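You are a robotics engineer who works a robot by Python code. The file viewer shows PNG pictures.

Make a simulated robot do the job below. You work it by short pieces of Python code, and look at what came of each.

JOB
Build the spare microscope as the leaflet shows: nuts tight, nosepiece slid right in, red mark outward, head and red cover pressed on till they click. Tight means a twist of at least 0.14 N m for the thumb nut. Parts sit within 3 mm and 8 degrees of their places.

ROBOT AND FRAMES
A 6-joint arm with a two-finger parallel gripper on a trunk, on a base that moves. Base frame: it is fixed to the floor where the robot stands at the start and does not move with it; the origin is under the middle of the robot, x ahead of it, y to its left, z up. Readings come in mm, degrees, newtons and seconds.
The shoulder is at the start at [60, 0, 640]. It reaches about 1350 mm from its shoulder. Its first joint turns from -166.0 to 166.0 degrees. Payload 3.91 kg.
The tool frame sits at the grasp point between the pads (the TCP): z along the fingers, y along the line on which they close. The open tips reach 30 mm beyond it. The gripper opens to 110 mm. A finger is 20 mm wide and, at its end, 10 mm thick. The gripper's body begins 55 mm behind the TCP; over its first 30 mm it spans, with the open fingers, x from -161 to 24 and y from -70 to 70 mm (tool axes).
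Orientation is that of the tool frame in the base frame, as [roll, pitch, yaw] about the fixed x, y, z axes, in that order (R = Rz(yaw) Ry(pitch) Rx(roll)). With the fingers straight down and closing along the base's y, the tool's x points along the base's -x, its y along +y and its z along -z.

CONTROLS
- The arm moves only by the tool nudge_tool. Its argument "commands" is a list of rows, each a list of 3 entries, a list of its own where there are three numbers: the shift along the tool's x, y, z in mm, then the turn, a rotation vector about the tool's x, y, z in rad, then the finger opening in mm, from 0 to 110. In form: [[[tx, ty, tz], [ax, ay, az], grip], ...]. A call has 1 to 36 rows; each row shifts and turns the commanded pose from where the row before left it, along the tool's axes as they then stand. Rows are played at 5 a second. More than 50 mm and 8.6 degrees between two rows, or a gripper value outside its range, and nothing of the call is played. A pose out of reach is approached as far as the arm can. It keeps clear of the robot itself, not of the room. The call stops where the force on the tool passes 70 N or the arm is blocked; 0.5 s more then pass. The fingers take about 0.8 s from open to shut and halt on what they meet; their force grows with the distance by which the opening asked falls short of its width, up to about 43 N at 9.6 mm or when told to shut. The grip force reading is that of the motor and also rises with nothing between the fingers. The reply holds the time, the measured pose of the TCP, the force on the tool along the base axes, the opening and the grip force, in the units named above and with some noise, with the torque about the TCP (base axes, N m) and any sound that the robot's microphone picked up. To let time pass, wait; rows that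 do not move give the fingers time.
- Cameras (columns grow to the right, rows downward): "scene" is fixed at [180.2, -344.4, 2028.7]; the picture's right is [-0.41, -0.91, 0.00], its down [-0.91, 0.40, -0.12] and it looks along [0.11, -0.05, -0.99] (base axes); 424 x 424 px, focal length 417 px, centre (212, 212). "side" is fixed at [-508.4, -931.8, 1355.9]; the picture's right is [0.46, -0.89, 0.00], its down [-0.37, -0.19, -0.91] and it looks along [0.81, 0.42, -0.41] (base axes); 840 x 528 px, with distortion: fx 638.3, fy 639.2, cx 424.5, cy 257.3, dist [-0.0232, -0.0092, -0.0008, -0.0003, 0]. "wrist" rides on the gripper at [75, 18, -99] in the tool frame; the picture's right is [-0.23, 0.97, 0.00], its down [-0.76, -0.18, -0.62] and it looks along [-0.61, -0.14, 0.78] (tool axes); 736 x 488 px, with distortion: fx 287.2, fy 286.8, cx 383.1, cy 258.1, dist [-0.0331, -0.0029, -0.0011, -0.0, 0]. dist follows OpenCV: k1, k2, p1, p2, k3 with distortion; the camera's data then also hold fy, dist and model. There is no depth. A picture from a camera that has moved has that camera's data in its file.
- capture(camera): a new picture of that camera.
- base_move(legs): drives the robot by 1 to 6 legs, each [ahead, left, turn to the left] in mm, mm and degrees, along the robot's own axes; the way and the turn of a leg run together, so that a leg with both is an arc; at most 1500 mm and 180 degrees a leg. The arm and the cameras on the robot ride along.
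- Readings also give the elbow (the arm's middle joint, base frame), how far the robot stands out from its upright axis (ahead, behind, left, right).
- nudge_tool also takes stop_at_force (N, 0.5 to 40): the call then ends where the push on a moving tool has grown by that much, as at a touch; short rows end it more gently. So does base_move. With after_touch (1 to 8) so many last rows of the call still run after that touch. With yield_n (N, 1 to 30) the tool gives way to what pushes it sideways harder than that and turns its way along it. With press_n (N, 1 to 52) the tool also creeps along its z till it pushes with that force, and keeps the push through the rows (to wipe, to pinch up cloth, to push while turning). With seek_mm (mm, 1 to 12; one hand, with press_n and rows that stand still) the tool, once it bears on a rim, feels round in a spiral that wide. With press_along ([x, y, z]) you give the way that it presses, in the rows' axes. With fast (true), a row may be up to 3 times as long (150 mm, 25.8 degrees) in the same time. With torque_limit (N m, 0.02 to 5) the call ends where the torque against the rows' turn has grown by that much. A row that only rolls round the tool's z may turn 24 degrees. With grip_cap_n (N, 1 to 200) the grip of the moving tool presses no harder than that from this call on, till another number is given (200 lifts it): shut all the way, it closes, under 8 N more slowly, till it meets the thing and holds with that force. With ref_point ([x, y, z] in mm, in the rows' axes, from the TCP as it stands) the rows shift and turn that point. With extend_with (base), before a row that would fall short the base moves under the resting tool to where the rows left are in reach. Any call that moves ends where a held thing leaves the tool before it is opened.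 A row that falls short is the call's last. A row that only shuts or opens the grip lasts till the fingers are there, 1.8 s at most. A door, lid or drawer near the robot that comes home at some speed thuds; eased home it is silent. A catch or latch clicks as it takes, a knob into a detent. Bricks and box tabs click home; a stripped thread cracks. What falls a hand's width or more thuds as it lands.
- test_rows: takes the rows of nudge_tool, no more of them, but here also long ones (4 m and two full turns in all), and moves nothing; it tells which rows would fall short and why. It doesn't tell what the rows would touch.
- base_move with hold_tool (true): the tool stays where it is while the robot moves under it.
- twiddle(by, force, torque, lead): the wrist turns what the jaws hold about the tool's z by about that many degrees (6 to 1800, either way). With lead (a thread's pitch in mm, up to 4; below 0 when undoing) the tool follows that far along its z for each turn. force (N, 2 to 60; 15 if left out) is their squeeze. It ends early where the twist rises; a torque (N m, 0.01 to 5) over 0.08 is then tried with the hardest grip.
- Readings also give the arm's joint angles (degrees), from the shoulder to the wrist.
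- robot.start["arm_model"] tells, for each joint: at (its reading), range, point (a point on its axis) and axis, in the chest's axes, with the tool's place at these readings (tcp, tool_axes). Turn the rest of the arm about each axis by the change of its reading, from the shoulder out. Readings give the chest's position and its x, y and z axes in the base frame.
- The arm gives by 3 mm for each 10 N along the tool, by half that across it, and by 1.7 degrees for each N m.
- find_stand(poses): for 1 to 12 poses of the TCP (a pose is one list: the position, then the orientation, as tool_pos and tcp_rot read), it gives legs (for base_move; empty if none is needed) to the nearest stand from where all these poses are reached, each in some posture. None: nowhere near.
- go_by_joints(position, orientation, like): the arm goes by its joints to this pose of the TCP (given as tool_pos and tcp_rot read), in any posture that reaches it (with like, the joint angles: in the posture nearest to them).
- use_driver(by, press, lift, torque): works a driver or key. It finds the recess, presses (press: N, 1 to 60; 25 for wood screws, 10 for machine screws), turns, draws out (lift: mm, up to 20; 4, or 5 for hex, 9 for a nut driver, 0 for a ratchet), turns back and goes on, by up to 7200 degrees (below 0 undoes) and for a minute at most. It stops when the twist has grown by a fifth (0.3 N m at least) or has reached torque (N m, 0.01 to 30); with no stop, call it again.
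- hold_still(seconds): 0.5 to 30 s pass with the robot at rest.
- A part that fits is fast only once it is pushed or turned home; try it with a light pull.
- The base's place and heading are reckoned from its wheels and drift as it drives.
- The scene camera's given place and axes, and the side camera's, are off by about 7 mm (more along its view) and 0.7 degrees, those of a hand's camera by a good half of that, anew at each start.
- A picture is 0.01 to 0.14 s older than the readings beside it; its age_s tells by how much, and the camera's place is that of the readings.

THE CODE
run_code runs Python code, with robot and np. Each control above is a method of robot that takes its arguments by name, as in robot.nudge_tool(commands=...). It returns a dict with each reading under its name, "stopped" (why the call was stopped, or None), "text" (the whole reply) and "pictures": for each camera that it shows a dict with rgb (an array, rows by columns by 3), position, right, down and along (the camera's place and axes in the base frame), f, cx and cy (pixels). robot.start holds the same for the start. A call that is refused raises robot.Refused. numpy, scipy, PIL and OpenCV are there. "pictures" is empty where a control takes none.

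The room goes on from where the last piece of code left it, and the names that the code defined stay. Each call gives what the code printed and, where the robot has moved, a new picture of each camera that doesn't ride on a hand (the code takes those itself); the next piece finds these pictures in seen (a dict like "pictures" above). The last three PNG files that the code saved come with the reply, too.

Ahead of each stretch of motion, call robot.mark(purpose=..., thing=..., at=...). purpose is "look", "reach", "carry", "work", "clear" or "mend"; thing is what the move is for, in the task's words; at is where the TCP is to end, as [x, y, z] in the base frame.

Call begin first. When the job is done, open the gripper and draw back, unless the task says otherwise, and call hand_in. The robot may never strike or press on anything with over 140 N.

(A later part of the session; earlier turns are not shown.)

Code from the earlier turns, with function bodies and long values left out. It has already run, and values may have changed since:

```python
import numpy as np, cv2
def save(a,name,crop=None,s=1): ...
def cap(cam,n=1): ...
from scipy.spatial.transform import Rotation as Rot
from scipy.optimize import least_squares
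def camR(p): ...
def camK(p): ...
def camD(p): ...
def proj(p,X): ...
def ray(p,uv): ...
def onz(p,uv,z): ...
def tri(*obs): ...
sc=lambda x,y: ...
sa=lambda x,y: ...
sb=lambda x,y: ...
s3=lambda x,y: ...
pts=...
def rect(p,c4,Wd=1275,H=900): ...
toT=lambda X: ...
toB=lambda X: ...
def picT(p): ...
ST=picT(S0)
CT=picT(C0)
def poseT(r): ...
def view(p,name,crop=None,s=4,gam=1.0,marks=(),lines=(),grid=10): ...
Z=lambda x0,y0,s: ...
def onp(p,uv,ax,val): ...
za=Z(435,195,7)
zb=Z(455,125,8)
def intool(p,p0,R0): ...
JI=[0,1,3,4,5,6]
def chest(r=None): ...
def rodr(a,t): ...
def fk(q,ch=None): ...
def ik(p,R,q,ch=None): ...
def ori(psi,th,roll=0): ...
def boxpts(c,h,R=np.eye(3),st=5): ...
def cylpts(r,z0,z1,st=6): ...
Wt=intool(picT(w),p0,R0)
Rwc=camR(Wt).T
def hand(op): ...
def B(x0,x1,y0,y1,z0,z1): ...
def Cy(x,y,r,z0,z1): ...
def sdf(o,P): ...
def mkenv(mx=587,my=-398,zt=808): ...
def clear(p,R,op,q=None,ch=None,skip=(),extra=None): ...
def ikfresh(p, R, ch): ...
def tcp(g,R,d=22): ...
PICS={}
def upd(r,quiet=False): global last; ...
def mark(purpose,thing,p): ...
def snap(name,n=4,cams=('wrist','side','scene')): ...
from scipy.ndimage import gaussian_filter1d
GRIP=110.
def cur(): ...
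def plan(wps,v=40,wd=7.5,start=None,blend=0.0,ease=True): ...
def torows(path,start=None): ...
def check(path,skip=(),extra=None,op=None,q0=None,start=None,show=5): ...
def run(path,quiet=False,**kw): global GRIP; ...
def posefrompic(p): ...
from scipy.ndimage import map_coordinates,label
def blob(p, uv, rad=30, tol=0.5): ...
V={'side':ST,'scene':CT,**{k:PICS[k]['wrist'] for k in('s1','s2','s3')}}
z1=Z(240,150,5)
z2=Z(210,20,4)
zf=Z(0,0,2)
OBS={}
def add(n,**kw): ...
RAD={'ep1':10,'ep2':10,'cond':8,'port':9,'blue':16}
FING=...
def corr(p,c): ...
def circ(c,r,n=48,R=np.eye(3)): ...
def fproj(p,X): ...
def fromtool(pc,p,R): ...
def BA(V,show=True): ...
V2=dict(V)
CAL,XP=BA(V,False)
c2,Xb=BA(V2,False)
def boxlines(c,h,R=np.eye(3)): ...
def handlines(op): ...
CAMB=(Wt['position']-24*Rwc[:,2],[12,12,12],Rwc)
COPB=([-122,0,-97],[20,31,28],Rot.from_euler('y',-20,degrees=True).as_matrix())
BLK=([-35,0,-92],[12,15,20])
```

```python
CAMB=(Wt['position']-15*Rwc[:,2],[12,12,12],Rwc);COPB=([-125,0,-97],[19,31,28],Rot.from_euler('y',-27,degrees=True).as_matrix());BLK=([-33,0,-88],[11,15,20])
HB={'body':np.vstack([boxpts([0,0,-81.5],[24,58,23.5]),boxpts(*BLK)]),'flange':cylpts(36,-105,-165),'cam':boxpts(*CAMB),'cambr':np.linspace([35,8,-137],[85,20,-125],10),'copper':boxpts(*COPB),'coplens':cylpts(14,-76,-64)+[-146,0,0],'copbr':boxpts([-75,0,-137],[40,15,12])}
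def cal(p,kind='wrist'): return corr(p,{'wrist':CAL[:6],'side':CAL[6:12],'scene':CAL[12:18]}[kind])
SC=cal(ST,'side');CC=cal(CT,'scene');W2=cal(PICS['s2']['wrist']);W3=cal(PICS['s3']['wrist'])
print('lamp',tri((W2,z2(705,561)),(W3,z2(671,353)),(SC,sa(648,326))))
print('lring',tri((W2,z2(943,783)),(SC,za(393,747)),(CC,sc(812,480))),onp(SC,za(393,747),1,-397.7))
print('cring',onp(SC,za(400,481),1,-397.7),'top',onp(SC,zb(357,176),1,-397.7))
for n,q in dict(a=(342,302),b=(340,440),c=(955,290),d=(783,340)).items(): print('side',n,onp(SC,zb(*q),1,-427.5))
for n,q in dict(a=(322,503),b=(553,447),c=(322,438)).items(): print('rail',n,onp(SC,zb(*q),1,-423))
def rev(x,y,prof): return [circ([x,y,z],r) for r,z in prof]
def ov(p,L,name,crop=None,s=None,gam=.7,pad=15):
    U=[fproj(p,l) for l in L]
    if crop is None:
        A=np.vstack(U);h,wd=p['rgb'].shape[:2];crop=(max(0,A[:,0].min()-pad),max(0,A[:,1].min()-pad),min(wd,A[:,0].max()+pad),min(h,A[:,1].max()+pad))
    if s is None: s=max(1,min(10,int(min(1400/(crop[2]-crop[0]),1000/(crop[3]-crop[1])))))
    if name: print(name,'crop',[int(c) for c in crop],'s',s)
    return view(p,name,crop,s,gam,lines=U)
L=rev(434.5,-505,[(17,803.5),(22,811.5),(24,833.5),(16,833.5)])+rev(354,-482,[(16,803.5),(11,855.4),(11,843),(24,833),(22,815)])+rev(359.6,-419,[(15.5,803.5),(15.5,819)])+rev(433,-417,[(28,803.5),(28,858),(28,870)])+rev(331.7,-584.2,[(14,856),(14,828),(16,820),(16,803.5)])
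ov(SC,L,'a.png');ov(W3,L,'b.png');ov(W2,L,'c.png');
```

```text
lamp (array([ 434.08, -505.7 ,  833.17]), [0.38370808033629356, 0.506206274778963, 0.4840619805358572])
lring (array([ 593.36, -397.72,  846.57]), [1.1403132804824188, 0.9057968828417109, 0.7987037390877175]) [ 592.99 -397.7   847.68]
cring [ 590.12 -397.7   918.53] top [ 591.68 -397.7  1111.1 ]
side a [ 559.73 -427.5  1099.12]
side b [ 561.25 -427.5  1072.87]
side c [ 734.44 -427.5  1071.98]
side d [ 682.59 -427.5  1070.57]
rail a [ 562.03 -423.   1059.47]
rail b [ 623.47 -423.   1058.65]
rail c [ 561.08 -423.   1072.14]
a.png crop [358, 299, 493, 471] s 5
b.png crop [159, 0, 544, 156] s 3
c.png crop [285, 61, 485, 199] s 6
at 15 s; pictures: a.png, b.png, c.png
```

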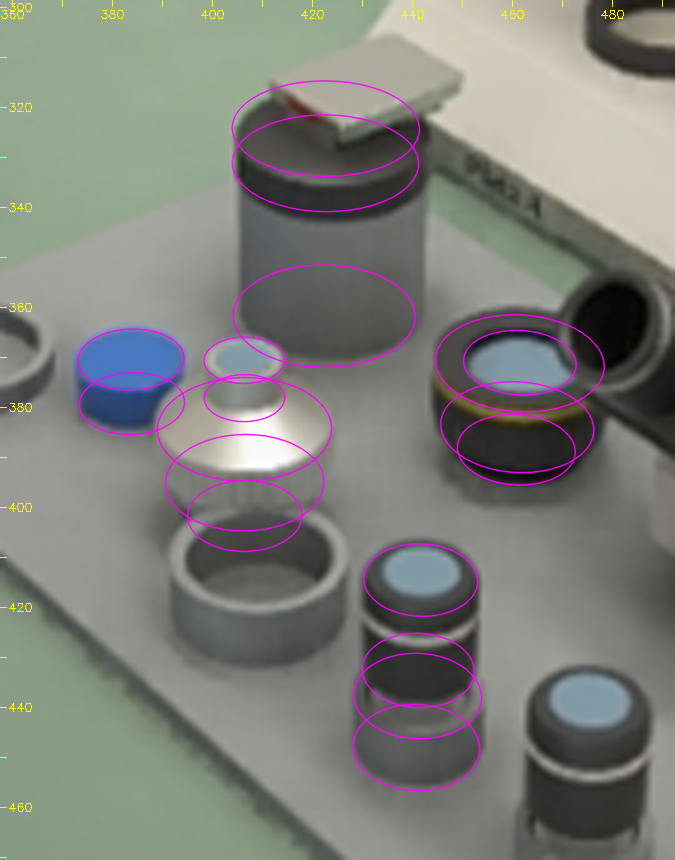

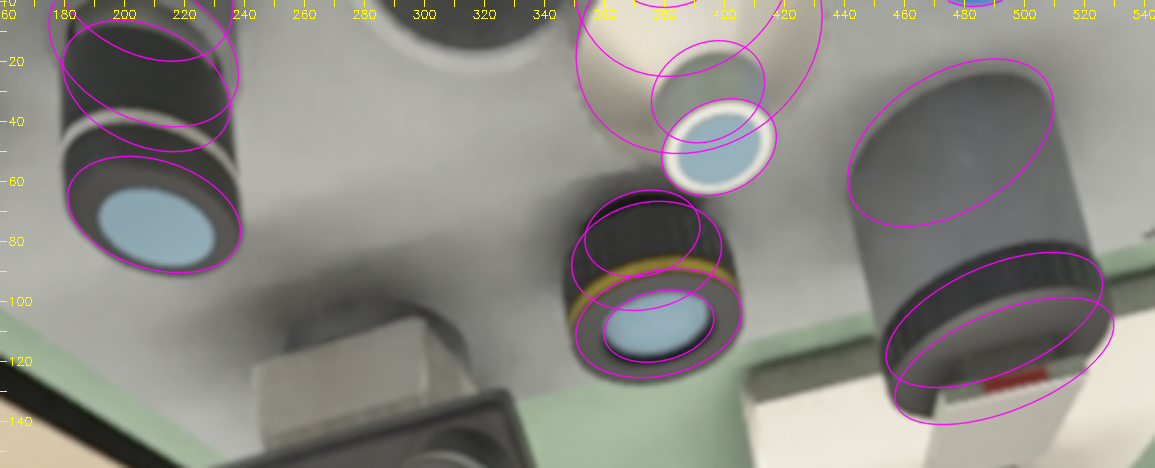

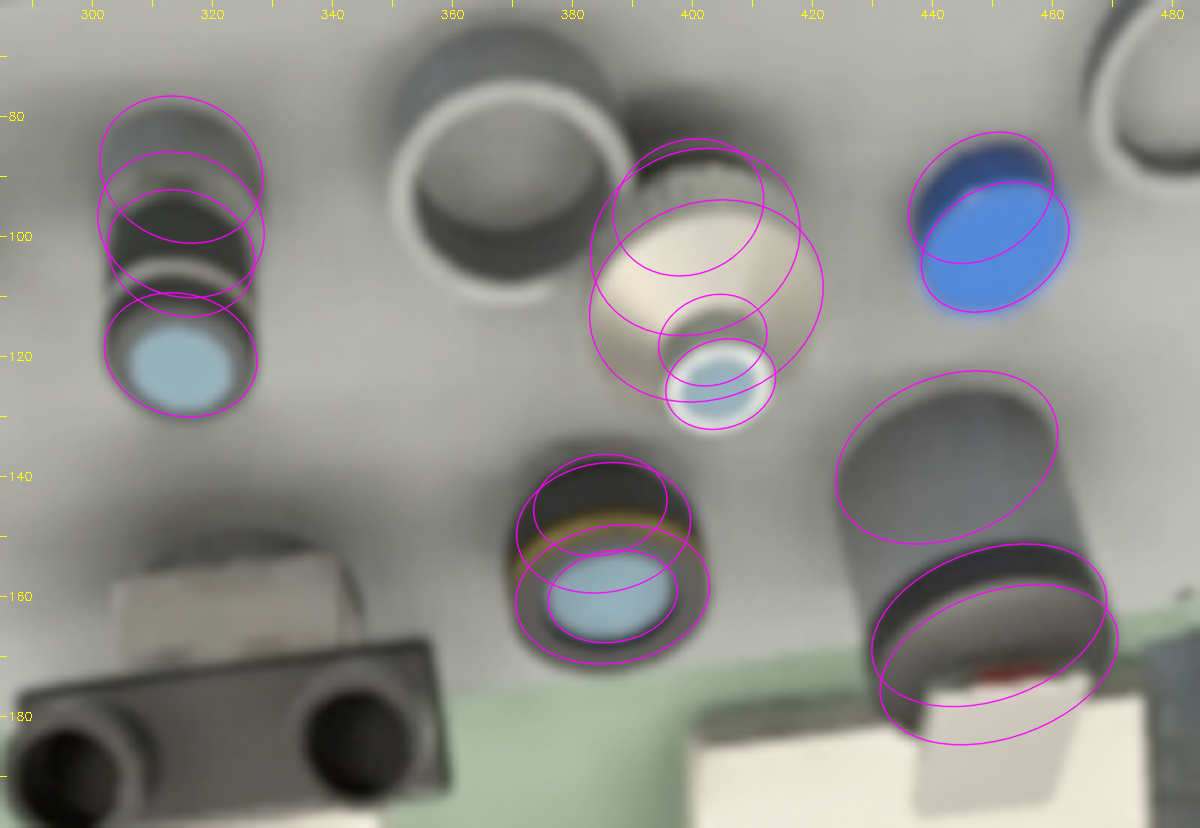

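```python
mx,my=592,-397.5
M=lambda x0,x1,y0,y1,z0,z1:B(mx+x0,mx+x1,my+y0,my+y1,z0,z1)
ENV=dict(table=B(218,795,-2000,1500,765,800),wall=B(797,900,-2000,1500,0,2500),scanner=B(520,790,-1200,-735,800,1075),
 leaflet=('b',np.array([638,37,930]),np.array([3,213,152]),Rot.from_euler('yz',[30,2.3],degrees=True).as_matrix()),
 base=M(-45,160,-84,84,800,839.5),baseF=M(-68,-45,-84,84,800,828),column=M(91,143,-30,30,840,1072),over=M(-32,143,-30,30,1072,1099),rails=M(-31,32,-26,26,1059,1072),topring=Cy(mx,my,30,1099,1111),
 forkL=M(-43.5,92,47.5,70,934,942),forkR=M(-43.5,92,-70,-47.5,934,942),forkB=M(54,92,-70,70,922,942),cring=Cy(mx,my,25,910,918),cbr=M(20,90,-12,12,910,918),
 lring=Cy(mx,my,26,839.5,847.5),knob=M(95,140,-68,68,882,927),studL=Cy(659,-337.3,3,942,974),studR=Cy(659.5,-457.5,3,942,974),
 tray=B(288,498,-682,-336,800,805.5),nose=Cy(435,-417.5,29,805,870),noseT=B(422,476,-437,-397,870,881),lamp=Cy(434.3,-505.5,25,805.5,835.5),blue=Cy(359.6,-419,16,805.5,819.5),
 cond=Cy(354,-482,24,805.5,838),condT=Cy(354,-482,11,805.5,855.5),ep1=Cy(331.7,-584.2,15,805,858),ep2=Cy(332.2,-644.6,15,805,858),head=B(420,500,-630,-566,805,878),headT=Cy(479.3,-598,13,870,892),bino=B(412,455,-649,-547,850,893),tubes=B(398,430,-646,-550,868,899),
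 h1=Cy(330,-378,24,805,814),h2=Cy(330,-518,24,805,824),
 nut1=Cy(371,-269.5,11,800,814),nut2=Cy(646,-620.7,11,800,814),red=Cy(740,-641,17,800,814),stage=B(275,418,12,162,800,832),bar=B(436,490,15,161,800,828))
print(onz(W2,z2(641,291),823.5),onz(W2,z2(1113,211),813.5),[onz(SC,q,800) for q in[(660,448)]],onz(CC,sc(1165,540),800))
def best(g,psi,th,op,skip,d=25): 
    R=ori(psi,th);return clear(tcp(g,R,d),R,op,skip=skip)[:2]
for th in (30,35,38,41,45):
    print('th',th)
    for psi in (-20,-10,0,10,20): print('  pick',psi,best((434.3,-505.5,827),psi,th,60,['lamp']))
    for psi in (-40,-25,-10,0,20,40): print('  place',psi,best((mx,my,871),psi,th,50,[]))
```

```text
[ 330.17 -518.81  823.5 ] [ 328.9  -377.79  813.5 ] [array([ 555.6 , -754.03,  800.  ])] [ 552.79 -756.29  800.  ]
th 30
  pick -20 [(-7.8, 'body', 'condT'), (3.2, 'cam', 'tray')]
  pick -10 [(-7.8, 'body', 'condT'), (1.2, 'fing', 'bino')]
  pick 0 [(-7.4, 'body', 'condT'), (-1.9, 'fing', 'bino')]
  pick 10 [(-4.5, 'fing', 'bino'), (-3.6, 'body', 'condT')]
  pick 20 [(-7.7, 'fing', 'bino'), (-4.8, 'fing', 'condT')]
  place -40 [(-4.0, 'body', 'forkL'), (-0.9, 'coplens', 'rails')]
  place -25 [(-1.6, 'body', 'forkL'), (-0.9, 'coplens', 'rails')]
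  place -10 [(-0.9, 'coplens', 'rails'), (0.3, 'copper', 'rails')]
  place 0 [(-1.5, 'cam', 'nose'), (-0.9, 'coplens', 'rails')]
  place 20 [(-15.4, 'cam', 'nose'), (-5.5, 'cam', 'noseT')]
  place 40 [(-4.0, 'body', 'forkR'), (-0.9, 'coplens', 'rails')]
th 35
  pick -20 [(-0.6, 'body', 'condT'), (7.3, 'fing', 'bino')]
  pick -10 [(-0.6, 'body', 'condT'), (0.5, 'fing', 'bino')]
  pick 0 [(-2.5, 'fing', 'bino'), (-0.6, 'body', 'condT')]
  pick 10 [(-5.9, 'fing', 'bino'), (-2.0, 'fing', 'tubes')]
  pick 20 [(-9.5, 'fing', 'bino'), (-5.7, 'fing', 'tubes')]
  place -40 [(-3.8, 'copper', 'rails'), (-3.7, 'body', 'forkL')]
  place -25 [(-3.8, 'copper', 'rails'), (-3.7, 'body', 'forkL')]
  place -10 [(-3.8, 'copper', 'rails'), (-0.8, 'coplens', 'rails')]
  place 0 [(-3.2, 'copper', 'rails'), (-0.8, 'coplens', 'rails')]
  place 20 [(-5.5, 'cam', 'noseT'), (-3.8, 'copper', 'rails')]
  place 40 [(-3.8, 'copper', 'rails'), (-3.7, 'body', 'forkR')]
th 38
  pick -20 [(3.7, 'body', 'condT'), (6.1, 'fing', 'bino')]
  pick -10 [(0.3, 'fing', 'bino'), (3.7, 'body', 'condT')]
  pick 0 [(-2.5, 'fing', 'bino'), (0.5, 'fing', 'tubes')]
  pick 10 [(-6.0, 'fing', 'bino'), (-4.4, 'fing', 'tubes')]
  pick 20 [(-9.4, 'fing', 'bino'), (-8.0, 'fing', 'tubes')]
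  place -40 [(-6.1, 'copper', 'rails'), (-3.2, 'body', 'forkL')]
  place -25 [(-6.1, 'copper', 'rails'), (-3.2, 'body', 'forkL')]
  place -10 [(-6.0, 'copper', 'rails'), (-1.0, 'body', 'forkL')]
  place 0 [(-6.0, 'copper', 'rails'), (-0.1, 'coplens', 'rails')]
  place 20 [(-6.0, 'copper', 'rails'), (-4.5, 'cam', 'noseT')]
  place 40 [(-6.1, 'copper', 'rails'), (-3.2, 'body', 'forkR')]
th 41
  pick -20 [(5.0, 'fing', 'bino'), (7.8, 'body', 'condT')]
  pick -10 [(0.1, 'fing', 'bino'), (6.2, 'fing', 'tubes')]
  pick 0 [(-2.5, 'fing', 'bino'), (0.5, 'fing', 'tubes')]
  pick 10 [(-5.8, 'fing', 'bino'), (-5.4, 'fing', 'tubes')]
  pick 20 [(-10.4, 'fing', 'tubes'), (-9.7, 'fing', 'bino')]
  place -40 [(-5.9, 'copper', 'rails'), (-2.3, 'body', 'forkL')]
  place -25 [(-5.9, 'copper', 'rails'), (-2.3, 'body', 'forkL')]
  place -10 [(-5.9, 'copper', 'rails'), (-2.1, 'body', 'forkL')]
  place 0 [(-5.9, 'copper', 'rails'), (1.1, 'coplens', 'rails')]
  place 20 [(-5.9, 'copper', 'rails'), (-2.3, 'body', 'forkR')]
  place 40 [(-5.9, 'copper', 'rails'), (-2.3, 'body', 'forkR')]
th 45
  pick -20 [(3.6, 'fing', 'bino'), (9.9, 'fing', 'nose')]
  pick -10 [(-0.2, 'fing', 'bino'), (5.3, 'fing', 'tubes')]
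  pick 0 [(-2.5, 'fing', 'bino'), (0.5, 'fing', 'tubes')]
  pick 10 [(-5.8, 'fing', 'bino'), (-5.3, 'fing', 'tubes')]
  pick 20 [(-11.4, 'fing', 'tubes'), (-9.7, 'fing', 'bino')]
  place -40 [(-6.2, 'copper', 'rails'), (-5.7, 'copbr', 'rails')]
  place -25 [(-6.2, 'copper', 'rails'), (-4.5, 'copbr', 'rails')]
  place -10 [(-6.2, 'copper', 'rails'), (-2.8, 'copbr', 'rails')]
  place 0 [(-6.2, 'copper', 'rails'), (-2.8, 'copbr', 'rails')]
  place 20 [(-6.2, 'copper', 'rails'), (-4.8, 'copbr', 'rails')]
  place 40 [(-6.2, 'copper', 'rails'), (-5.7, 'copbr', 'rails')]
at 15 s; pictures: none, as the robot has not moved
```

```python
ENV['scanner']=B(550,790,-1200,-750,800,1075)
def pose_info(g,psi,th,op,skip=(),d=25,roll=0,n=3):
    R=ori(psi,th,roll);p=tcp(g,R,d);qs=ikfresh(p,R,chest())
    print(psi,th,[q[JI].round().astype(int).tolist() for q in (qs or [])[:2]],clear(p,R,op,qs[0] if qs else None,None,skip)[:n])
for th in (50,58):
    for psi in (-20,-25,-30): pose_info((434.3,-505.5,826),psi,th,62,['lamp'],22)
for g in [(308,-130,822),(308,-160,822)]:
    for th in (55,17): pose_info(g,-30,th,60,(),22)
for th in (14,17,20,23):
    for psi in (-40,-55,-70):
        pose_info((mx,my,872),psi,th,50,(),24,n=2);pose_info((mx,my,862),psi,th,60,(),24,n=3)
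```

```text
-20 50 [[46, -8, 128, 4, 20, -5], [46, -8, 128, -176, -20, 175]] [(0.9, 'fing', 'bino'), (7.9, 'fing', 'tray'), (8.6, 'fing', 'tubes')]
-25 50 [[45, -8, 128, -8, 20, 11], [45, -8, 128, 172, -20, -169]] [(3.1, 'fing', 'bino'), (6.1, 'fing', 'nose'), (7.9, 'fing', 'tray')]
-30 50 [[43, -8, 128, -19, 22, 27], [43, -8, 128, 161, -22, -153]] [(2.6, 'fing', 'nose'), (3.8, 'body', 'nose'), (6.7, 'fing', 'bino')]
-20 58 [[46, -7, 125, 2, 30, -3], [46, -7, 125, -178, -30, 177]] [(-0.3, 'fing', 'bino'), (6.3, 'fing', 'tubes'), (8.3, 'body', 'tubes')]
-25 58 [[45, -7, 125, -4, 30, 8], [45, -7, 125, 176, -30, -172]] [(1.3, 'fing', 'bino'), (6.1, 'fing', 'nose'), (8.4, 'fing', 'tray')]
-30 58 [[44, -7, 125, -11, 31, 18], [44, -7, 125, 169, -31, -162]] [(2.7, 'fing', 'nose'), (3.6, 'fing', 'bino'), (7.9, 'body', 'noseT')]
-30 55 [[-10, -16, 134, -40, 53, 87], [-10, -16, 134, 140, -53, -93]] [(9.7, 'fing', 'table'), (73.8, 'body', 'table')]
-30 17 [[-23, -11, 145, -86, 69, 131], [-23, -11, 145, 94, -69, -49]] [(10.1, 'fing', 'table'), (11.0, 'cam', 'table'), (22.4, 'body', 'table')]
-30 55 [[-6, -18, 135, -40, 51, 83], [-6, -18, 135, 140, -51, -97]] [(9.7, 'fing', 'table'), (73.8, 'body', 'table')]
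-30 17 [[-19, -14, 146, -88, 67, 130], [-19, -14, 146, 92, -67, -50]] [(10.1, 'fing', 'table'), (11.0, 'cam', 'table'), (22.4, 'body', 'table')]
-40 14 [[21, 4, 124, -110, 45, 130], [21, 4, 124, 70, -45, -50]] [(5.3, 'cam', 'table'), (7.1, 'body', 'forkL')]
-40 14 [[21, 5, 124, -111, 45, 132], [21, 5, 124, 69, -45, -48]] [(-4.7, 'cam', 'table'), (5.4, 'fing', 'lring'), (10.0, 'body', 'forkL')]
-55 14 [[18, 8, 119, -96, 59, 125], [18, 8, 119, 84, -59, -55]] [(-2.5, 'body', 'forkL'), (5.3, 'cam', 'table')]
-55 14 [[18, 9, 119, -96, 59, 126], [18, 9, 119, 84, -59, -54]] [(-4.7, 'cam', 'table'), (5.4, 'fing', 'lring'), (6.0, 'body', 'forkL')]
-70 14 [[16, 13, 113, -85, 73, 123], [16, 13, 113, 95, -73, -57]] [(-1.2, 'body', 'forkL'), (5.3, 'cam', 'table')]
-70 14 [[16, 13, 113, -85, 73, 124], [16, 13, 113, 95, -73, -56]] [(-4.7, 'cam', 'table'), (5.4, 'fing', 'lring'), (6.7, 'body', 'forkL')]
-40 17 [[21, 4, 123, -106, 43, 126], [21, 4, 123, 74, -43, -54]] [(4.4, 'body', 'forkL'), (7.6, 'coplens', 'rails')]
-40 17 [[21, 4, 124, -107, 43, 128], [21, 4, 124, 73, -43, -52]] [(3.6, 'cam', 'table'), (5.2, 'fing', 'lring'), (5.3, 'body', 'forkL')]
-55 17 [[18, 8, 118, -92, 57, 122], [18, 8, 118, 88, -57, -58]] [(-2.8, 'body', 'forkL'), (9.1, 'coplens', 'rails')]
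-55 17 [[18, 8, 119, -93, 57, 123], [18, 8, 119, 87, -57, -57]] [(1.6, 'body', 'forkL'), (3.6, 'cam', 'table'), (5.2, 'fing', 'lring')]
-70 17 [[16, 12, 112, -82, 71, 121], [16, 12, 112, 98, -71, -59]] [(-2.8, 'body', 'forkL'), (11.9, 'coplens', 'rails')]
-70 17 [[16, 13, 113, -82, 71, 122], [16, 13, 113, 98, -71, -58]] [(1.6, 'body', 'forkL'), (3.6, 'cam', 'table'), (5.2, 'fing', 'lring')]
-40 20 [[22, 3, 122, -101, 40, 122], [22, 3, 122, 79, -40, -58]] [(2.7, 'body', 'forkL'), (2.7, 'coplens', 'rails')]
-40 20 [[22, 4, 123, -102, 41, 123], [22, 4, 123, 78, -41, -57]] [(1.6, 'body', 'forkL'), (5.1, 'fing', 'lring'), (11.1, 'fing', 'base')]
-55 20 [[18, 7, 117, -88, 55, 119], [18, 7, 117, 92, -55, -61]] [(-2.5, 'body', 'forkL'), (4.4, 'coplens', 'rails')]
-55 20 [[18, 8, 118, -89, 55, 120], [18, 8, 118, 91, -55, -60]] [(-2.5, 'body', 'forkL'), (5.1, 'fing', 'lring'), (11.1, 'fing', 'base')]
-70 20 [[16, 12, 111, -79, 69, 119], [17, 12, 111, 101, -69, -61]] [(-2.5, 'body', 'forkL'), (6.2, 'coplens', 'rails')]
-70 20 [[16, 12, 112, -79, 69, 120], [16, 12, 112, 101, -69, -60]] [(-2.5, 'body', 'forkL'), (5.1, 'fing', 'lring'), (11.1, 'fing', 'base')]
-40 23 [[22, 3, 121, -95, 38, 116], [22, 3, 121, 85, -38, -64]] [(0.8, 'coplens', 'rails'), (1.2, 'body', 'forkL')]
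-40 23 [[22, 3, 122, -97, 39, 118], [22, 3, 122, 83, -39, -62]] [(-1.4, 'body', 'forkL'), (5.0, 'fing', 'lring'), (10.8, 'coplens', 'rails')]
-55 23 [[19, 7, 116, -84, 54, 115], [19, 7, 116, 96, -54, -65]] [(-2.3, 'body', 'forkL'), (0.8, 'coplens', 'rails')]
-55 23 [[19, 7, 117, -85, 54, 117], [19, 7, 117, 95, -54, -63]] [(-3.6, 'body', 'forkL'), (5.0, 'fing', 'lring'), (10.8, 'coplens', 'rails')]
-70 23 [[17, 11, 111, -76, 68, 117], [17, 11, 111, 104, -68, -63]] [(-2.5, 'body', 'forkL'), (1.3, 'coplens', 'rails')]
-70 23 [[17, 12, 111, -76, 68, 118], [17, 12, 111, 104, -68, -62]] [(-3.6, 'body', 'forkL'), (5.0, 'fing', 'lring'), (10.9, 'coplens', 'rails')]
at 15 s; pictures: none, as the robot has not moved
```

```python
print(tri((W3,z2(472,440)),(W2,z2(585,592))),tri((W3,z2(527,600)),(W2,z2(602,690))),tri((W3,z2(42,567)),(W2,z2(312,627)),(SC,sa(928,503))))
print('tubes',tri((W3,z2(395,613)),(W2,z2(541,661)),(SC,sa(720,298))),tri((W3,z2(96,686)),(W2,z2(345,683)),(SC,sa(866,393))))
BINO=([437,-598,872],[11,50,20],Rot.from_euler('y',45,degrees=True).as_matrix())
L=boxlines(*BINO)+rev(434.3,-505.5,[(18,805.5),(25,813.5),(25,835.5),(16,835.5)])+rev(435,-417.5,[(28,805.5),(28,857),(28,869)])
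ov(SC,L,'a.png');ov(W3,L,'b.png')
for th in (16,18):
    for psi in (-25,-30,-35):
        pose_info((mx,my,871),psi,th,50,(),24,n=3);pose_info((mx,my,861),psi,th,60,(),24,n=4)
```

```text
(array([ 432.67, -551.31,  841.94]), [0.2901127507508741, 0.290112750750839]) (array([ 453.12, -549.62,  871.09]), [0.19346740058197287, 0.19346740058188563]) (array([ 422.21, -649.52,  851.7 ]), [1.0760620552145173, 1.2217285314375255, 0.3106249961495257])
tubes (array([ 410.47, -565.67,  887.8 ]), [0.19699448840524533, 0.6363609759457135, 0.46579052736766013]) (array([ 410.1 , -631.49,  887.96]), [0.23310758654706154, 0.2402491100448292, 0.033222207765847986])
a.png crop [390, 299, 567, 428] s 7
b.png crop [203, 8, 542, 227] s 4
-25 16 [[27, 1, 127, -131, 30, 142], [27, 1, 127, 49, -30, -38]] [(-4.0, 'body', 'noseT'), (9.7, 'body', 'nose'), (9.8, 'cam', 'table')]
-25 16 [[27, 2, 127, -132, 30, 143], [27, 2, 127, 48, -30, -37]] [(-4.2, 'body', 'noseT'), (-0.2, 'cam', 'table'), (0.9, 'body', 'nose'), (4.7, 'fing', 'lring')]
-30 16 [[25, 2, 126, -121, 34, 135], [25, 2, 126, 59, -34, -45]] [(0.4, 'body', 'noseT'), (9.8, 'cam', 'table'), (10.5, 'coplens', 'rails')]
-30 16 [[25, 2, 126, -123, 35, 137], [25, 2, 126, 57, -35, -43]] [(-0.3, 'body', 'noseT'), (-0.2, 'cam', 'table'), (4.7, 'fing', 'lring'), (9.1, 'body', 'nose')]
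-35 16 [[23, 3, 125, -114, 39, 131], [23, 3, 125, 66, -39, -49]] [(8.2, 'body', 'noseT'), (9.8, 'cam', 'table'), (10.0, 'coplens', 'rails')]
-35 16 [[23, 3, 125, -115, 39, 133], [23, 3, 125, 65, -39, -47]] [(-0.2, 'cam', 'table'), (4.7, 'fing', 'lring'), (8.1, 'body', 'noseT'), (10.2, 'fing', 'base')]
-25 18 [[27, 1, 126, -127, 27, 138], [27, 1, 126, 53, -27, -42]] [(-1.7, 'body', 'noseT'), (8.0, 'coplens', 'rails'), (12.1, 'fing', 'lring')]
-25 18 [[27, 1, 127, -129, 28, 140], [27, 1, 127, 51, -28, -40]] [(-4.8, 'body', 'noseT'), (4.5, 'body', 'nose'), (4.6, 'fing', 'lring'), (5.4, 'cam', 'table')]
-30 18 [[25, 2, 125, -118, 32, 132], [25, 2, 125, 62, -32, -48]] [(0.9, 'body', 'noseT'), (7.6, 'coplens', 'rails'), (12.1, 'fing', 'lring')]
-30 18 [[25, 2, 126, -119, 33, 134], [25, 2, 126, 61, -33, -46]] [(0.1, 'body', 'noseT'), (4.6, 'fing', 'lring'), (5.4, 'cam', 'table'), (10.1, 'fing', 'base')]
-35 18 [[23, 2, 124, -110, 37, 128], [23, 2, 124, 70, -37, -52]] [(6.7, 'coplens', 'rails'), (8.2, 'body', 'noseT'), (8.4, 'body', 'forkL')]
-35 18 [[23, 3, 125, -112, 37, 129], [23, 3, 125, 68, -37, -51]] [(4.6, 'fing', 'lring'), (5.4, 'cam', 'table'), (8.1, 'body', 'noseT'), (8.9, 'body', 'forkL')]
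at 15 s; pictures: a.png, b.png
```

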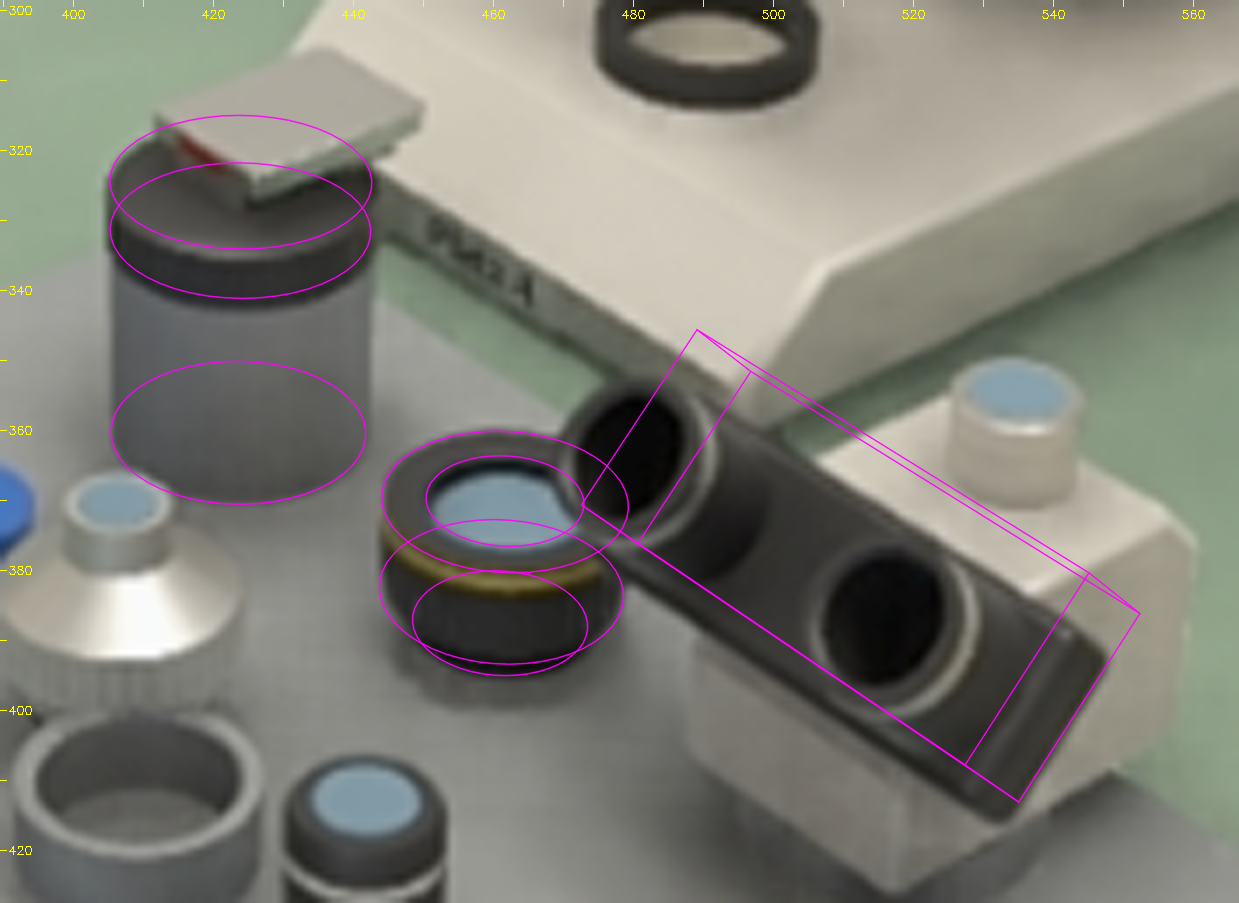

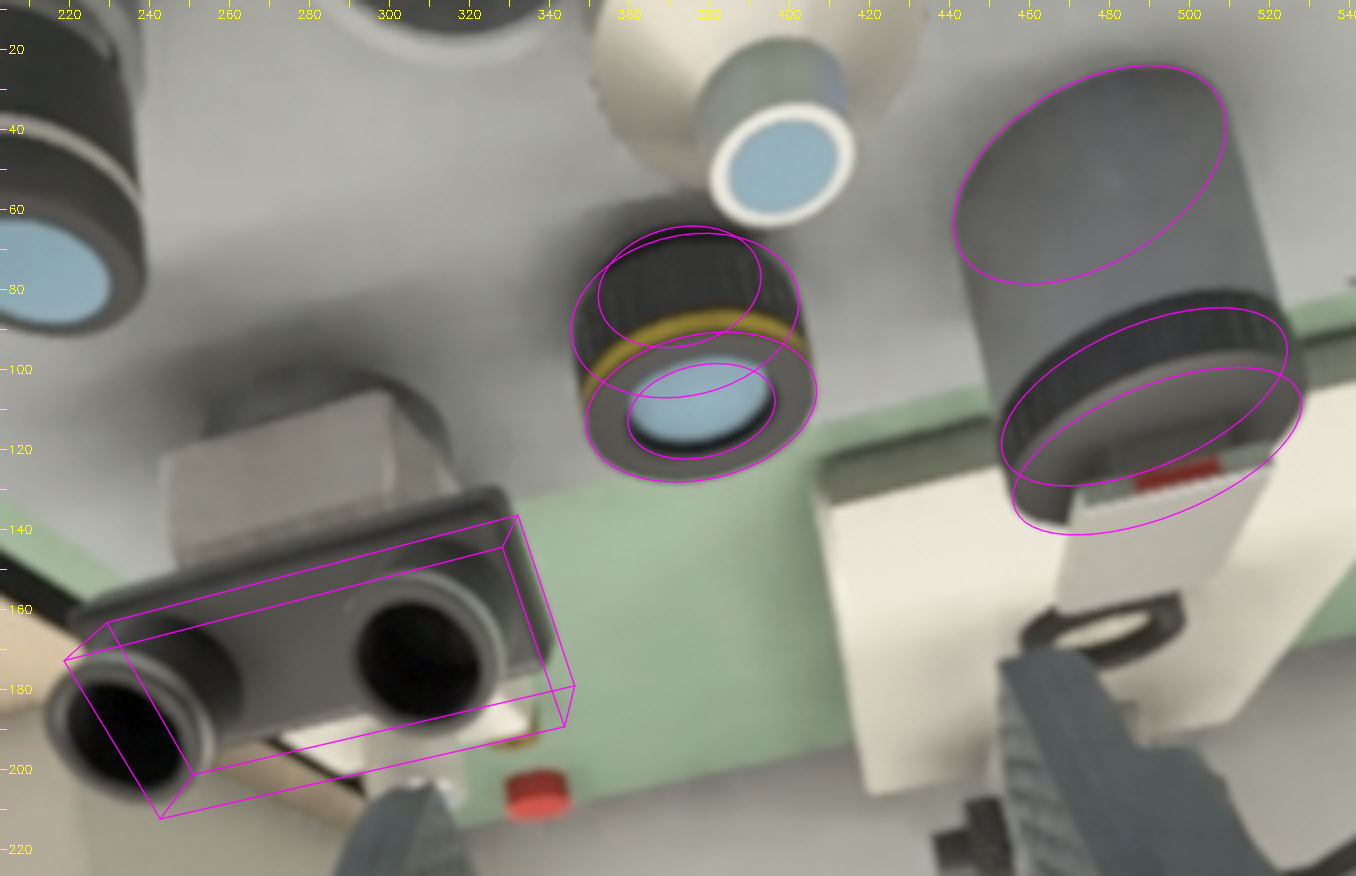

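```python
R45=Rot.from_euler('y',45,degrees=True).as_matrix();Rm45=R45.T
ENV['bino']=('b',np.array([439.5,-599,861]),np.array([6.5,50.5,21]),R45);del ENV['tubes']
ENV['head']=B(432,500,-631,-566,805,876)
for n,y in(('tubeL',-565.7),('tubeR',-631.5)): ENV[n]=('c',np.array([422.3,y,876]),np.array([15,17]),Rm45)
ENV['nose']=Cy(434.5,-417.5,29,805,868)
def cur(): return posefrompic(picT(cap('wrist')))
def ang(R):
    z=R[:,2];y=R[:,1];return np.round([np.degrees(np.arctan2(-y[0],y[1])),np.degrees(np.arcsin(-z[2])),np.degrees(np.arcsin(y[2]))],2)
def look(name,n=4):
    d=snap(name,n);d['true']=posefrompic(d['wrist']);print('true',d['true'][0],ang(d['true'][1]))
    return cal(d['wrist']),cal(d['side'],'side')
Rl=ori(-27,55);gl=np.array([434.2,-505.5,826]);pl=tcp(gl,Rl,21)
pa=plan([(pl-45*Rl[:,2]+[0,0,8],Rl,61)]);q=check(pa)
check(plan([(pl,Rl,61)],start=pa[-1][:2],v=10),op=61,q0=q,start=pa[-1][:2])
mark('reach','lamp lens',pl);run(pa)
Wn,Sn=look('s4')
L=rev(434.3,-505.5,[(18,805.5),(25,813.5),(25,835),(16,835)])+rev(434.5,-417.5,[(28,805.5),(28.5,856),(28.5,868)])
ov(Wn,L,'a.png',(180,0,620,320));ov(Sn,L,'b.png',(330,230,560,430));
```

```text
rows 5 qmin [ 44. -21. 125.  -8.  31. -56.] qmax [ 60. -12. 126.  38.  42.  13.] end [ 44. -12. 125.  -8.  32.  13.] maxstep 19.0 
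  clear [(9.3, 4, 'fing', 'nose'), (11.5, 4, 'fing', 'noseT'), (16.1, 3, 'fing', 'tubeL'), (27.0, 4, 'fing', 'bino'), (28.0, 4, 'fing', 'lamp')]
rows 7 qmin [ 44. -12. 125.  -9.  27.  13.] qmax [ 44.  -7. 126.  -8.  32.  14.] end [ 44.  -7. 126.  -9.  27.  14.] maxstep 1.0 
  clear [(5.0, 2, 'fing', 'nose'), (5.5, 4, 'fing', 'lamp'), (7.4, 6, 'fing', 'tray'), (8.7, 3, 'fing', 'bino'), (8.8, 6, 'body', 'noseT')]
t 17.0 p [ 398.84 -485.96  887.5 ] psi -26.6 th 55.1 y [0.451, 0.893, 0.003] F [-0.22  0.23 -0.3 ] M [0.02 0.01 0.02] op 61.6 0.1 q [ 44 -12 125  -8  32  13] stop: None
    ["joints allow a turn about the tool's z of: [160.0, -180.0]"]
true [ 398.93 -485.84  887.7 ] [-26.69  55.07   0.12]
a.png crop [180, 0, 620, 320] s 3
b.png crop [330, 230, 560, 430] s 5
at 17 s; pictures: scene, side, a.png, b.png
```

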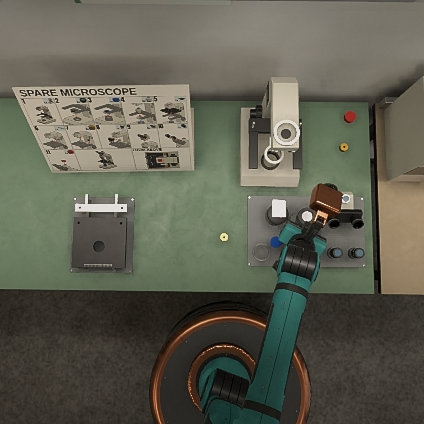

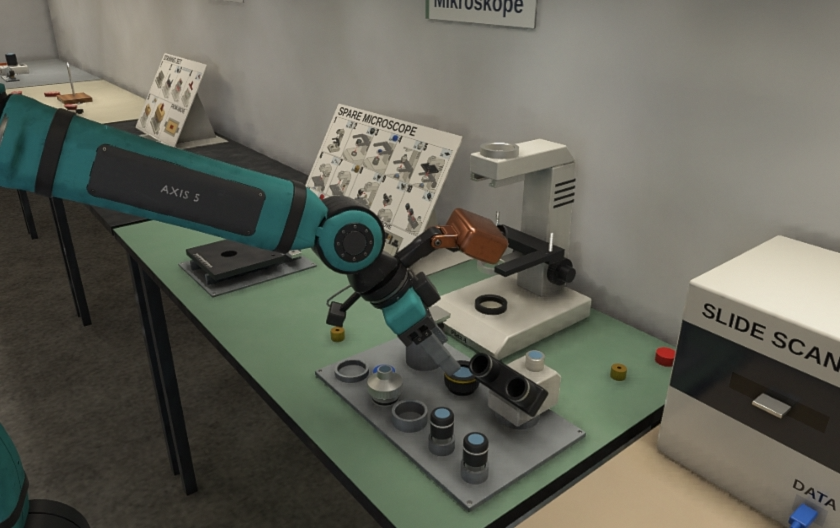

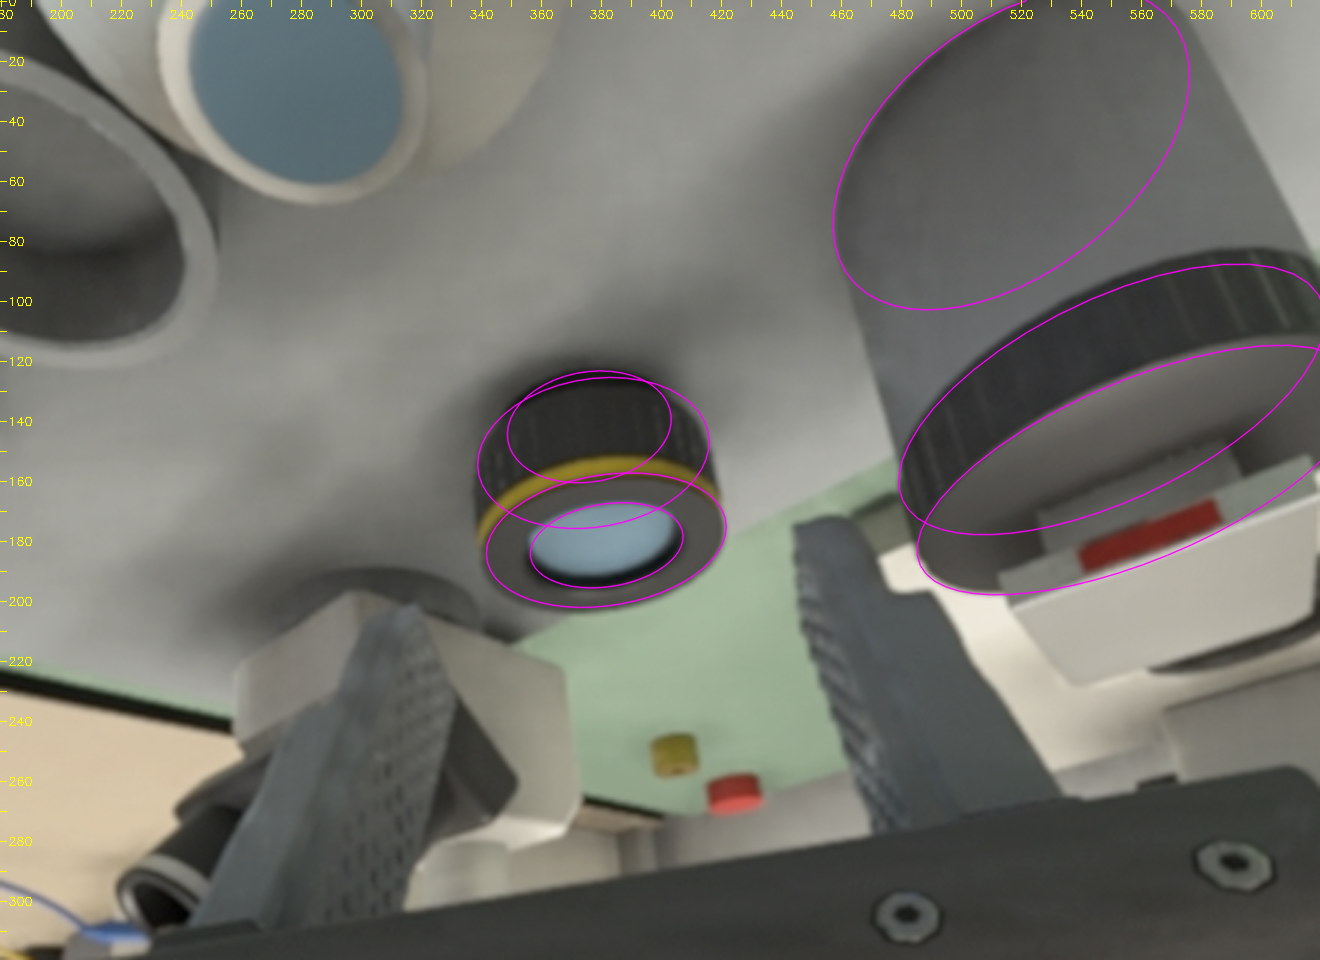

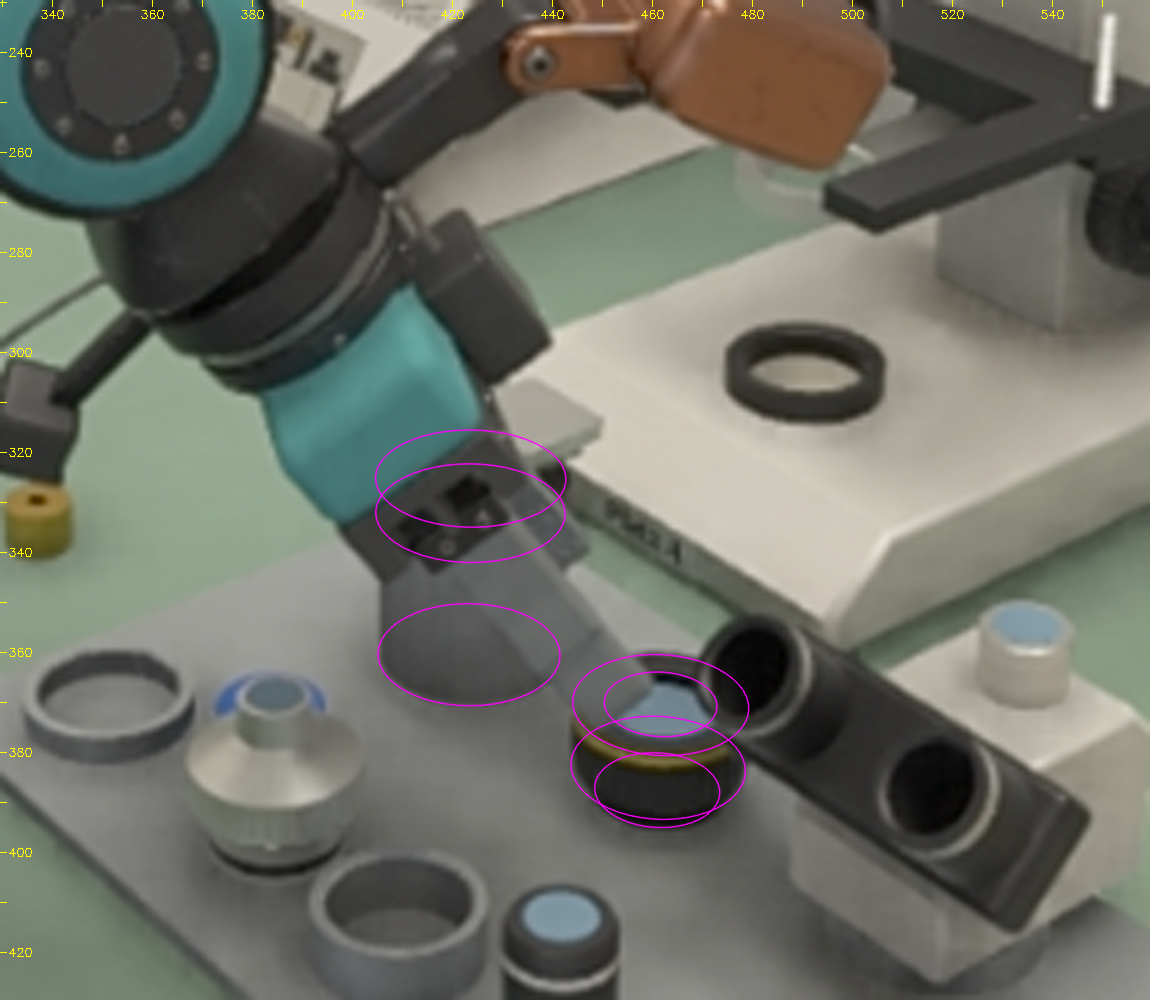

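```python
z5=Z(330,230,5)
print(tri((Wn,(278.5,22)),(Sn,blob(Sn,z5(274,694)))))
df=np.abs(Sn['rgb'].astype(int)-PICS['s1']['side']['rgb'].astype(int)).clip(0,60).astype(np.uint8)*4
view(df,'a.png',(160,90,700,520),2)
view(PICS['s4']['scene'],'b.png',(230,170,390,290),7)
view(Wn,'c.png',(0,0,736,330),2,grid=20)
```

```text
(array([ 331.36, -460.5 ,  855.88]), [1.3310357297408932, 1.331035729740839])
at 17 s; pictures: a.png, b.png, c.png
```

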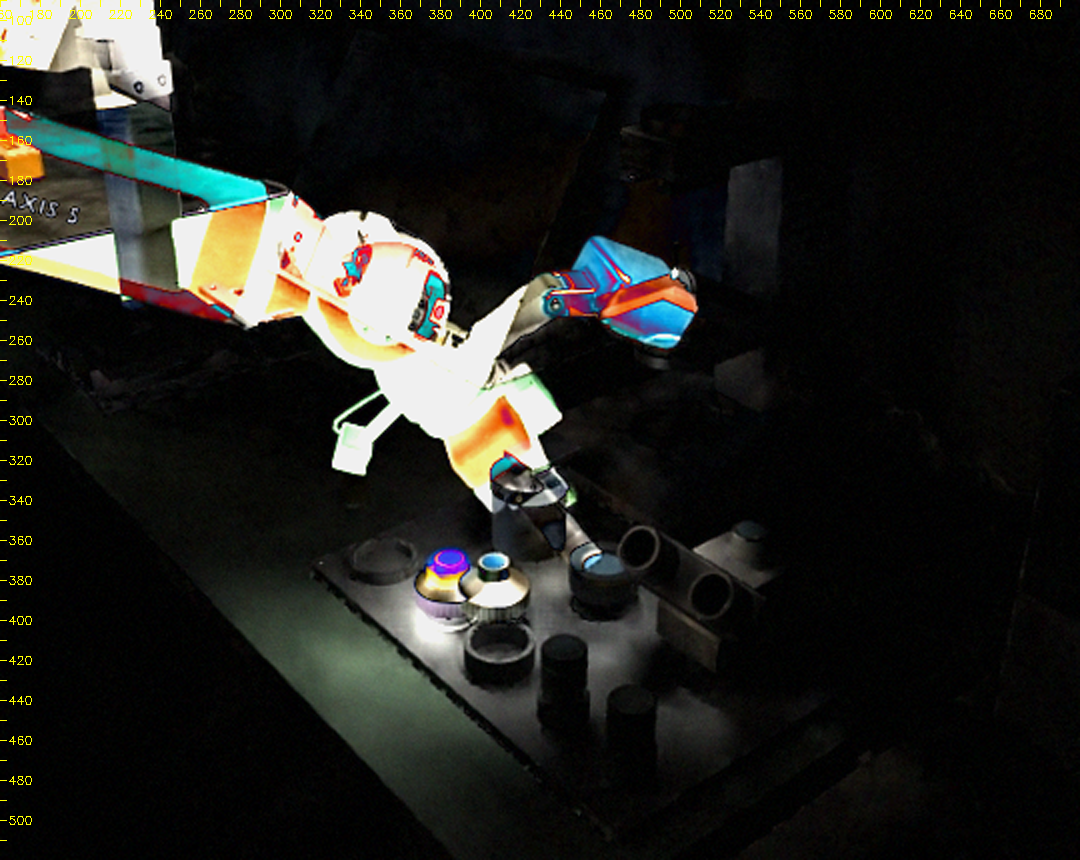

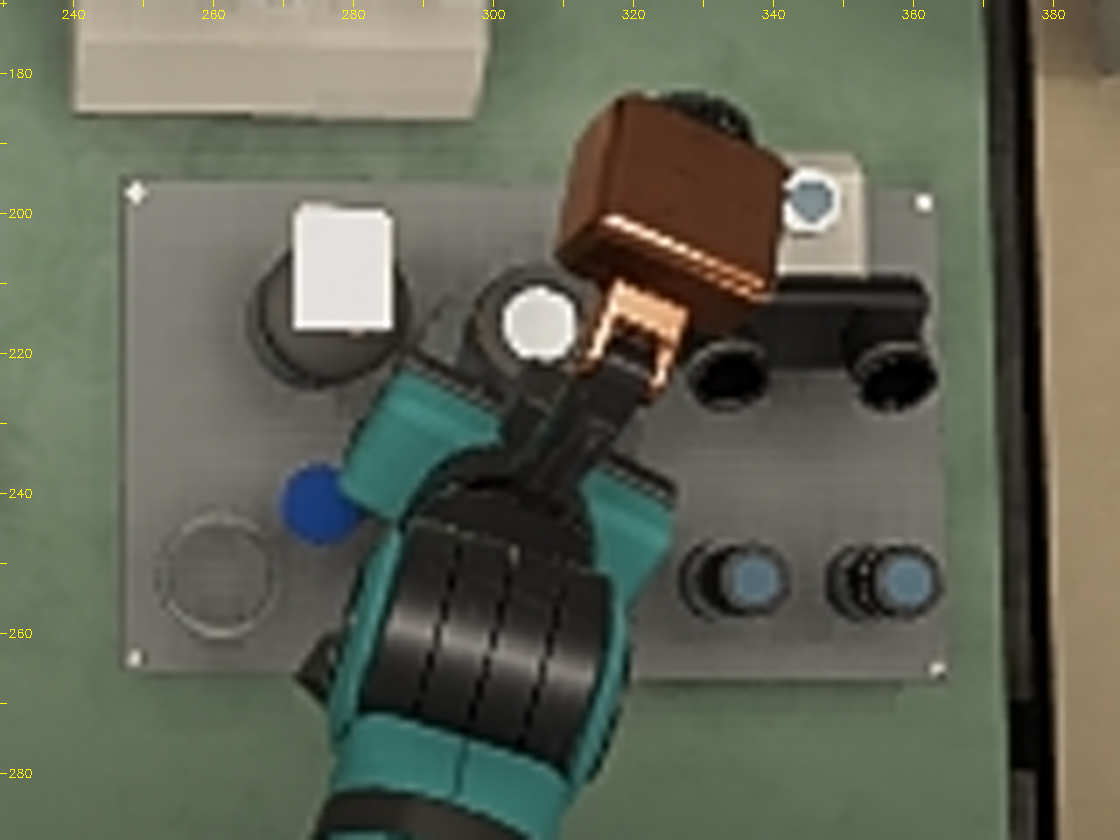

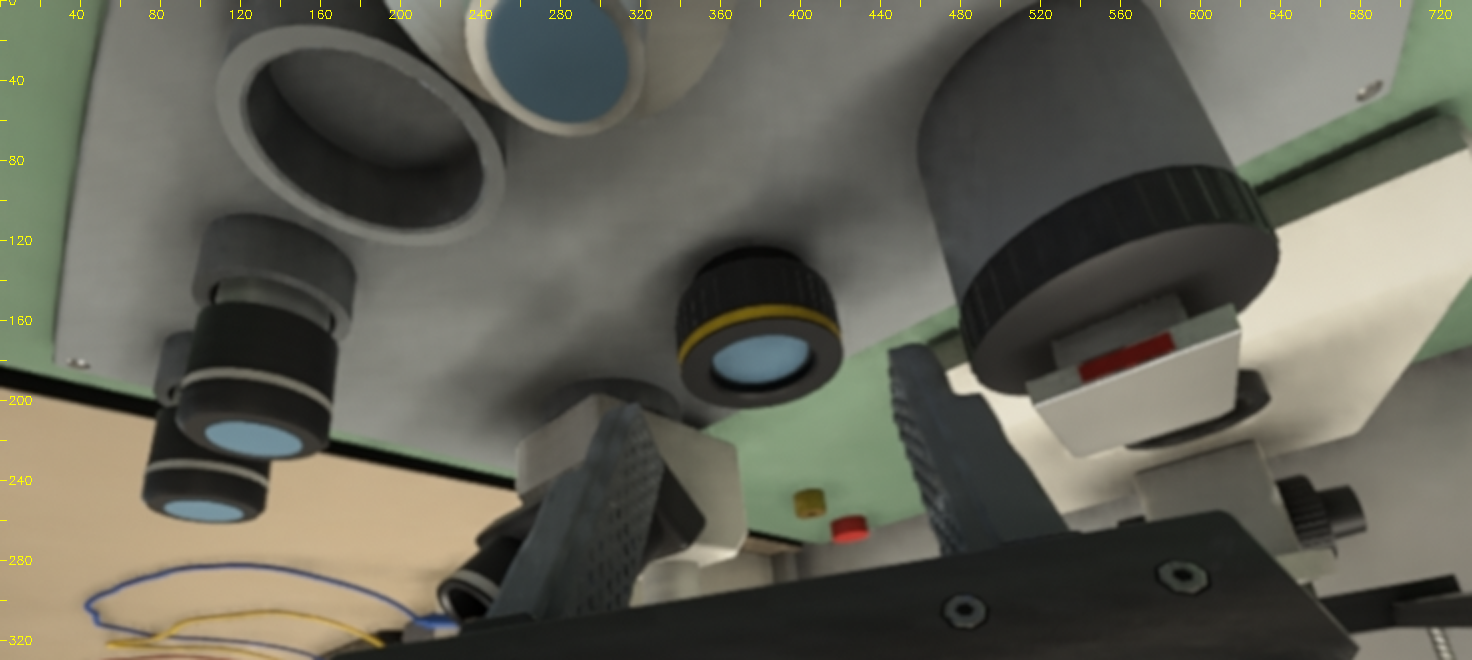

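```python
ENV['cond']=Cy(331.5,-460,24,805.5,838);ENV['condT']=Cy(331.5,-460,11,805.5,856)
def grip(op,**kw):
    global GRIP
    GRIP=op;return upd(robot.nudge_tool(commands=[[[0,0,0],[0,0,0],op]],**kw))
pa=plan([(pl,Rl,61)],v=14);check(pa)
r=run(pa)
print(cur()[0],pl)
if not r['stopped'] and np.linalg.norm(r['ft_force'])<4: grip(0,grip_cap_n=25)
Wn,Sn=look('s5');ov(Wn,L,'a.png',(180,0,620,320));
```

```text
rows 5 qmin [ 44. -12. 125.  -9.  27.  13.] qmax [ 44.  -7. 126.  -8.  32.  14.] end [ 44.  -7. 126.  -9.  27.  14.] maxstep 1.0 
  clear [(4.1, 1, 'fing', 'nose'), (5.1, 3, 'fing', 'lamp'), (7.4, 4, 'fing', 'tray'), (8.8, 4, 'body', 'noseT'), (9.2, 4, 'fing', 'bino')]
t 18.5 p [ 425.06 -500.82  843.9 ] psi -27.1 th 54.7 y [0.456, 0.89, 0.0] F [-0.52  0.42  0.4 ] M [ 0.07 -0.    0.02] op 61.6 0.0 q [ 44  -8 126 -10  27  15] stop: None
    ["joints allow a turn about the tool's z of: [150.0, -180.0]"]
[ 425.07 -500.54  844.65] [ 423.47 -500.03  843.2 ]
t 19.3 p [ 423.87 -500.38  844.2 ] psi -27.1 th 54.8 y [0.456, 0.89, 0.0] F [-0.45  0.02  0.3 ] M [-0.01  0.    0.  ] op 49.3 23.2 q [ 44  -8 126 -10  27  15] stop: None
    ['mean force: [-0.01, -0.11, -0.27]', "joints allow a turn about the tool's z of: [150.0, -180.0]"]
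true [ 423.31 -501.04  843.96] [-27.1   54.91   0.04]
a.png crop [180, 0, 620, 320] s 3
at 19 s; pictures: scene, side, a.png
```

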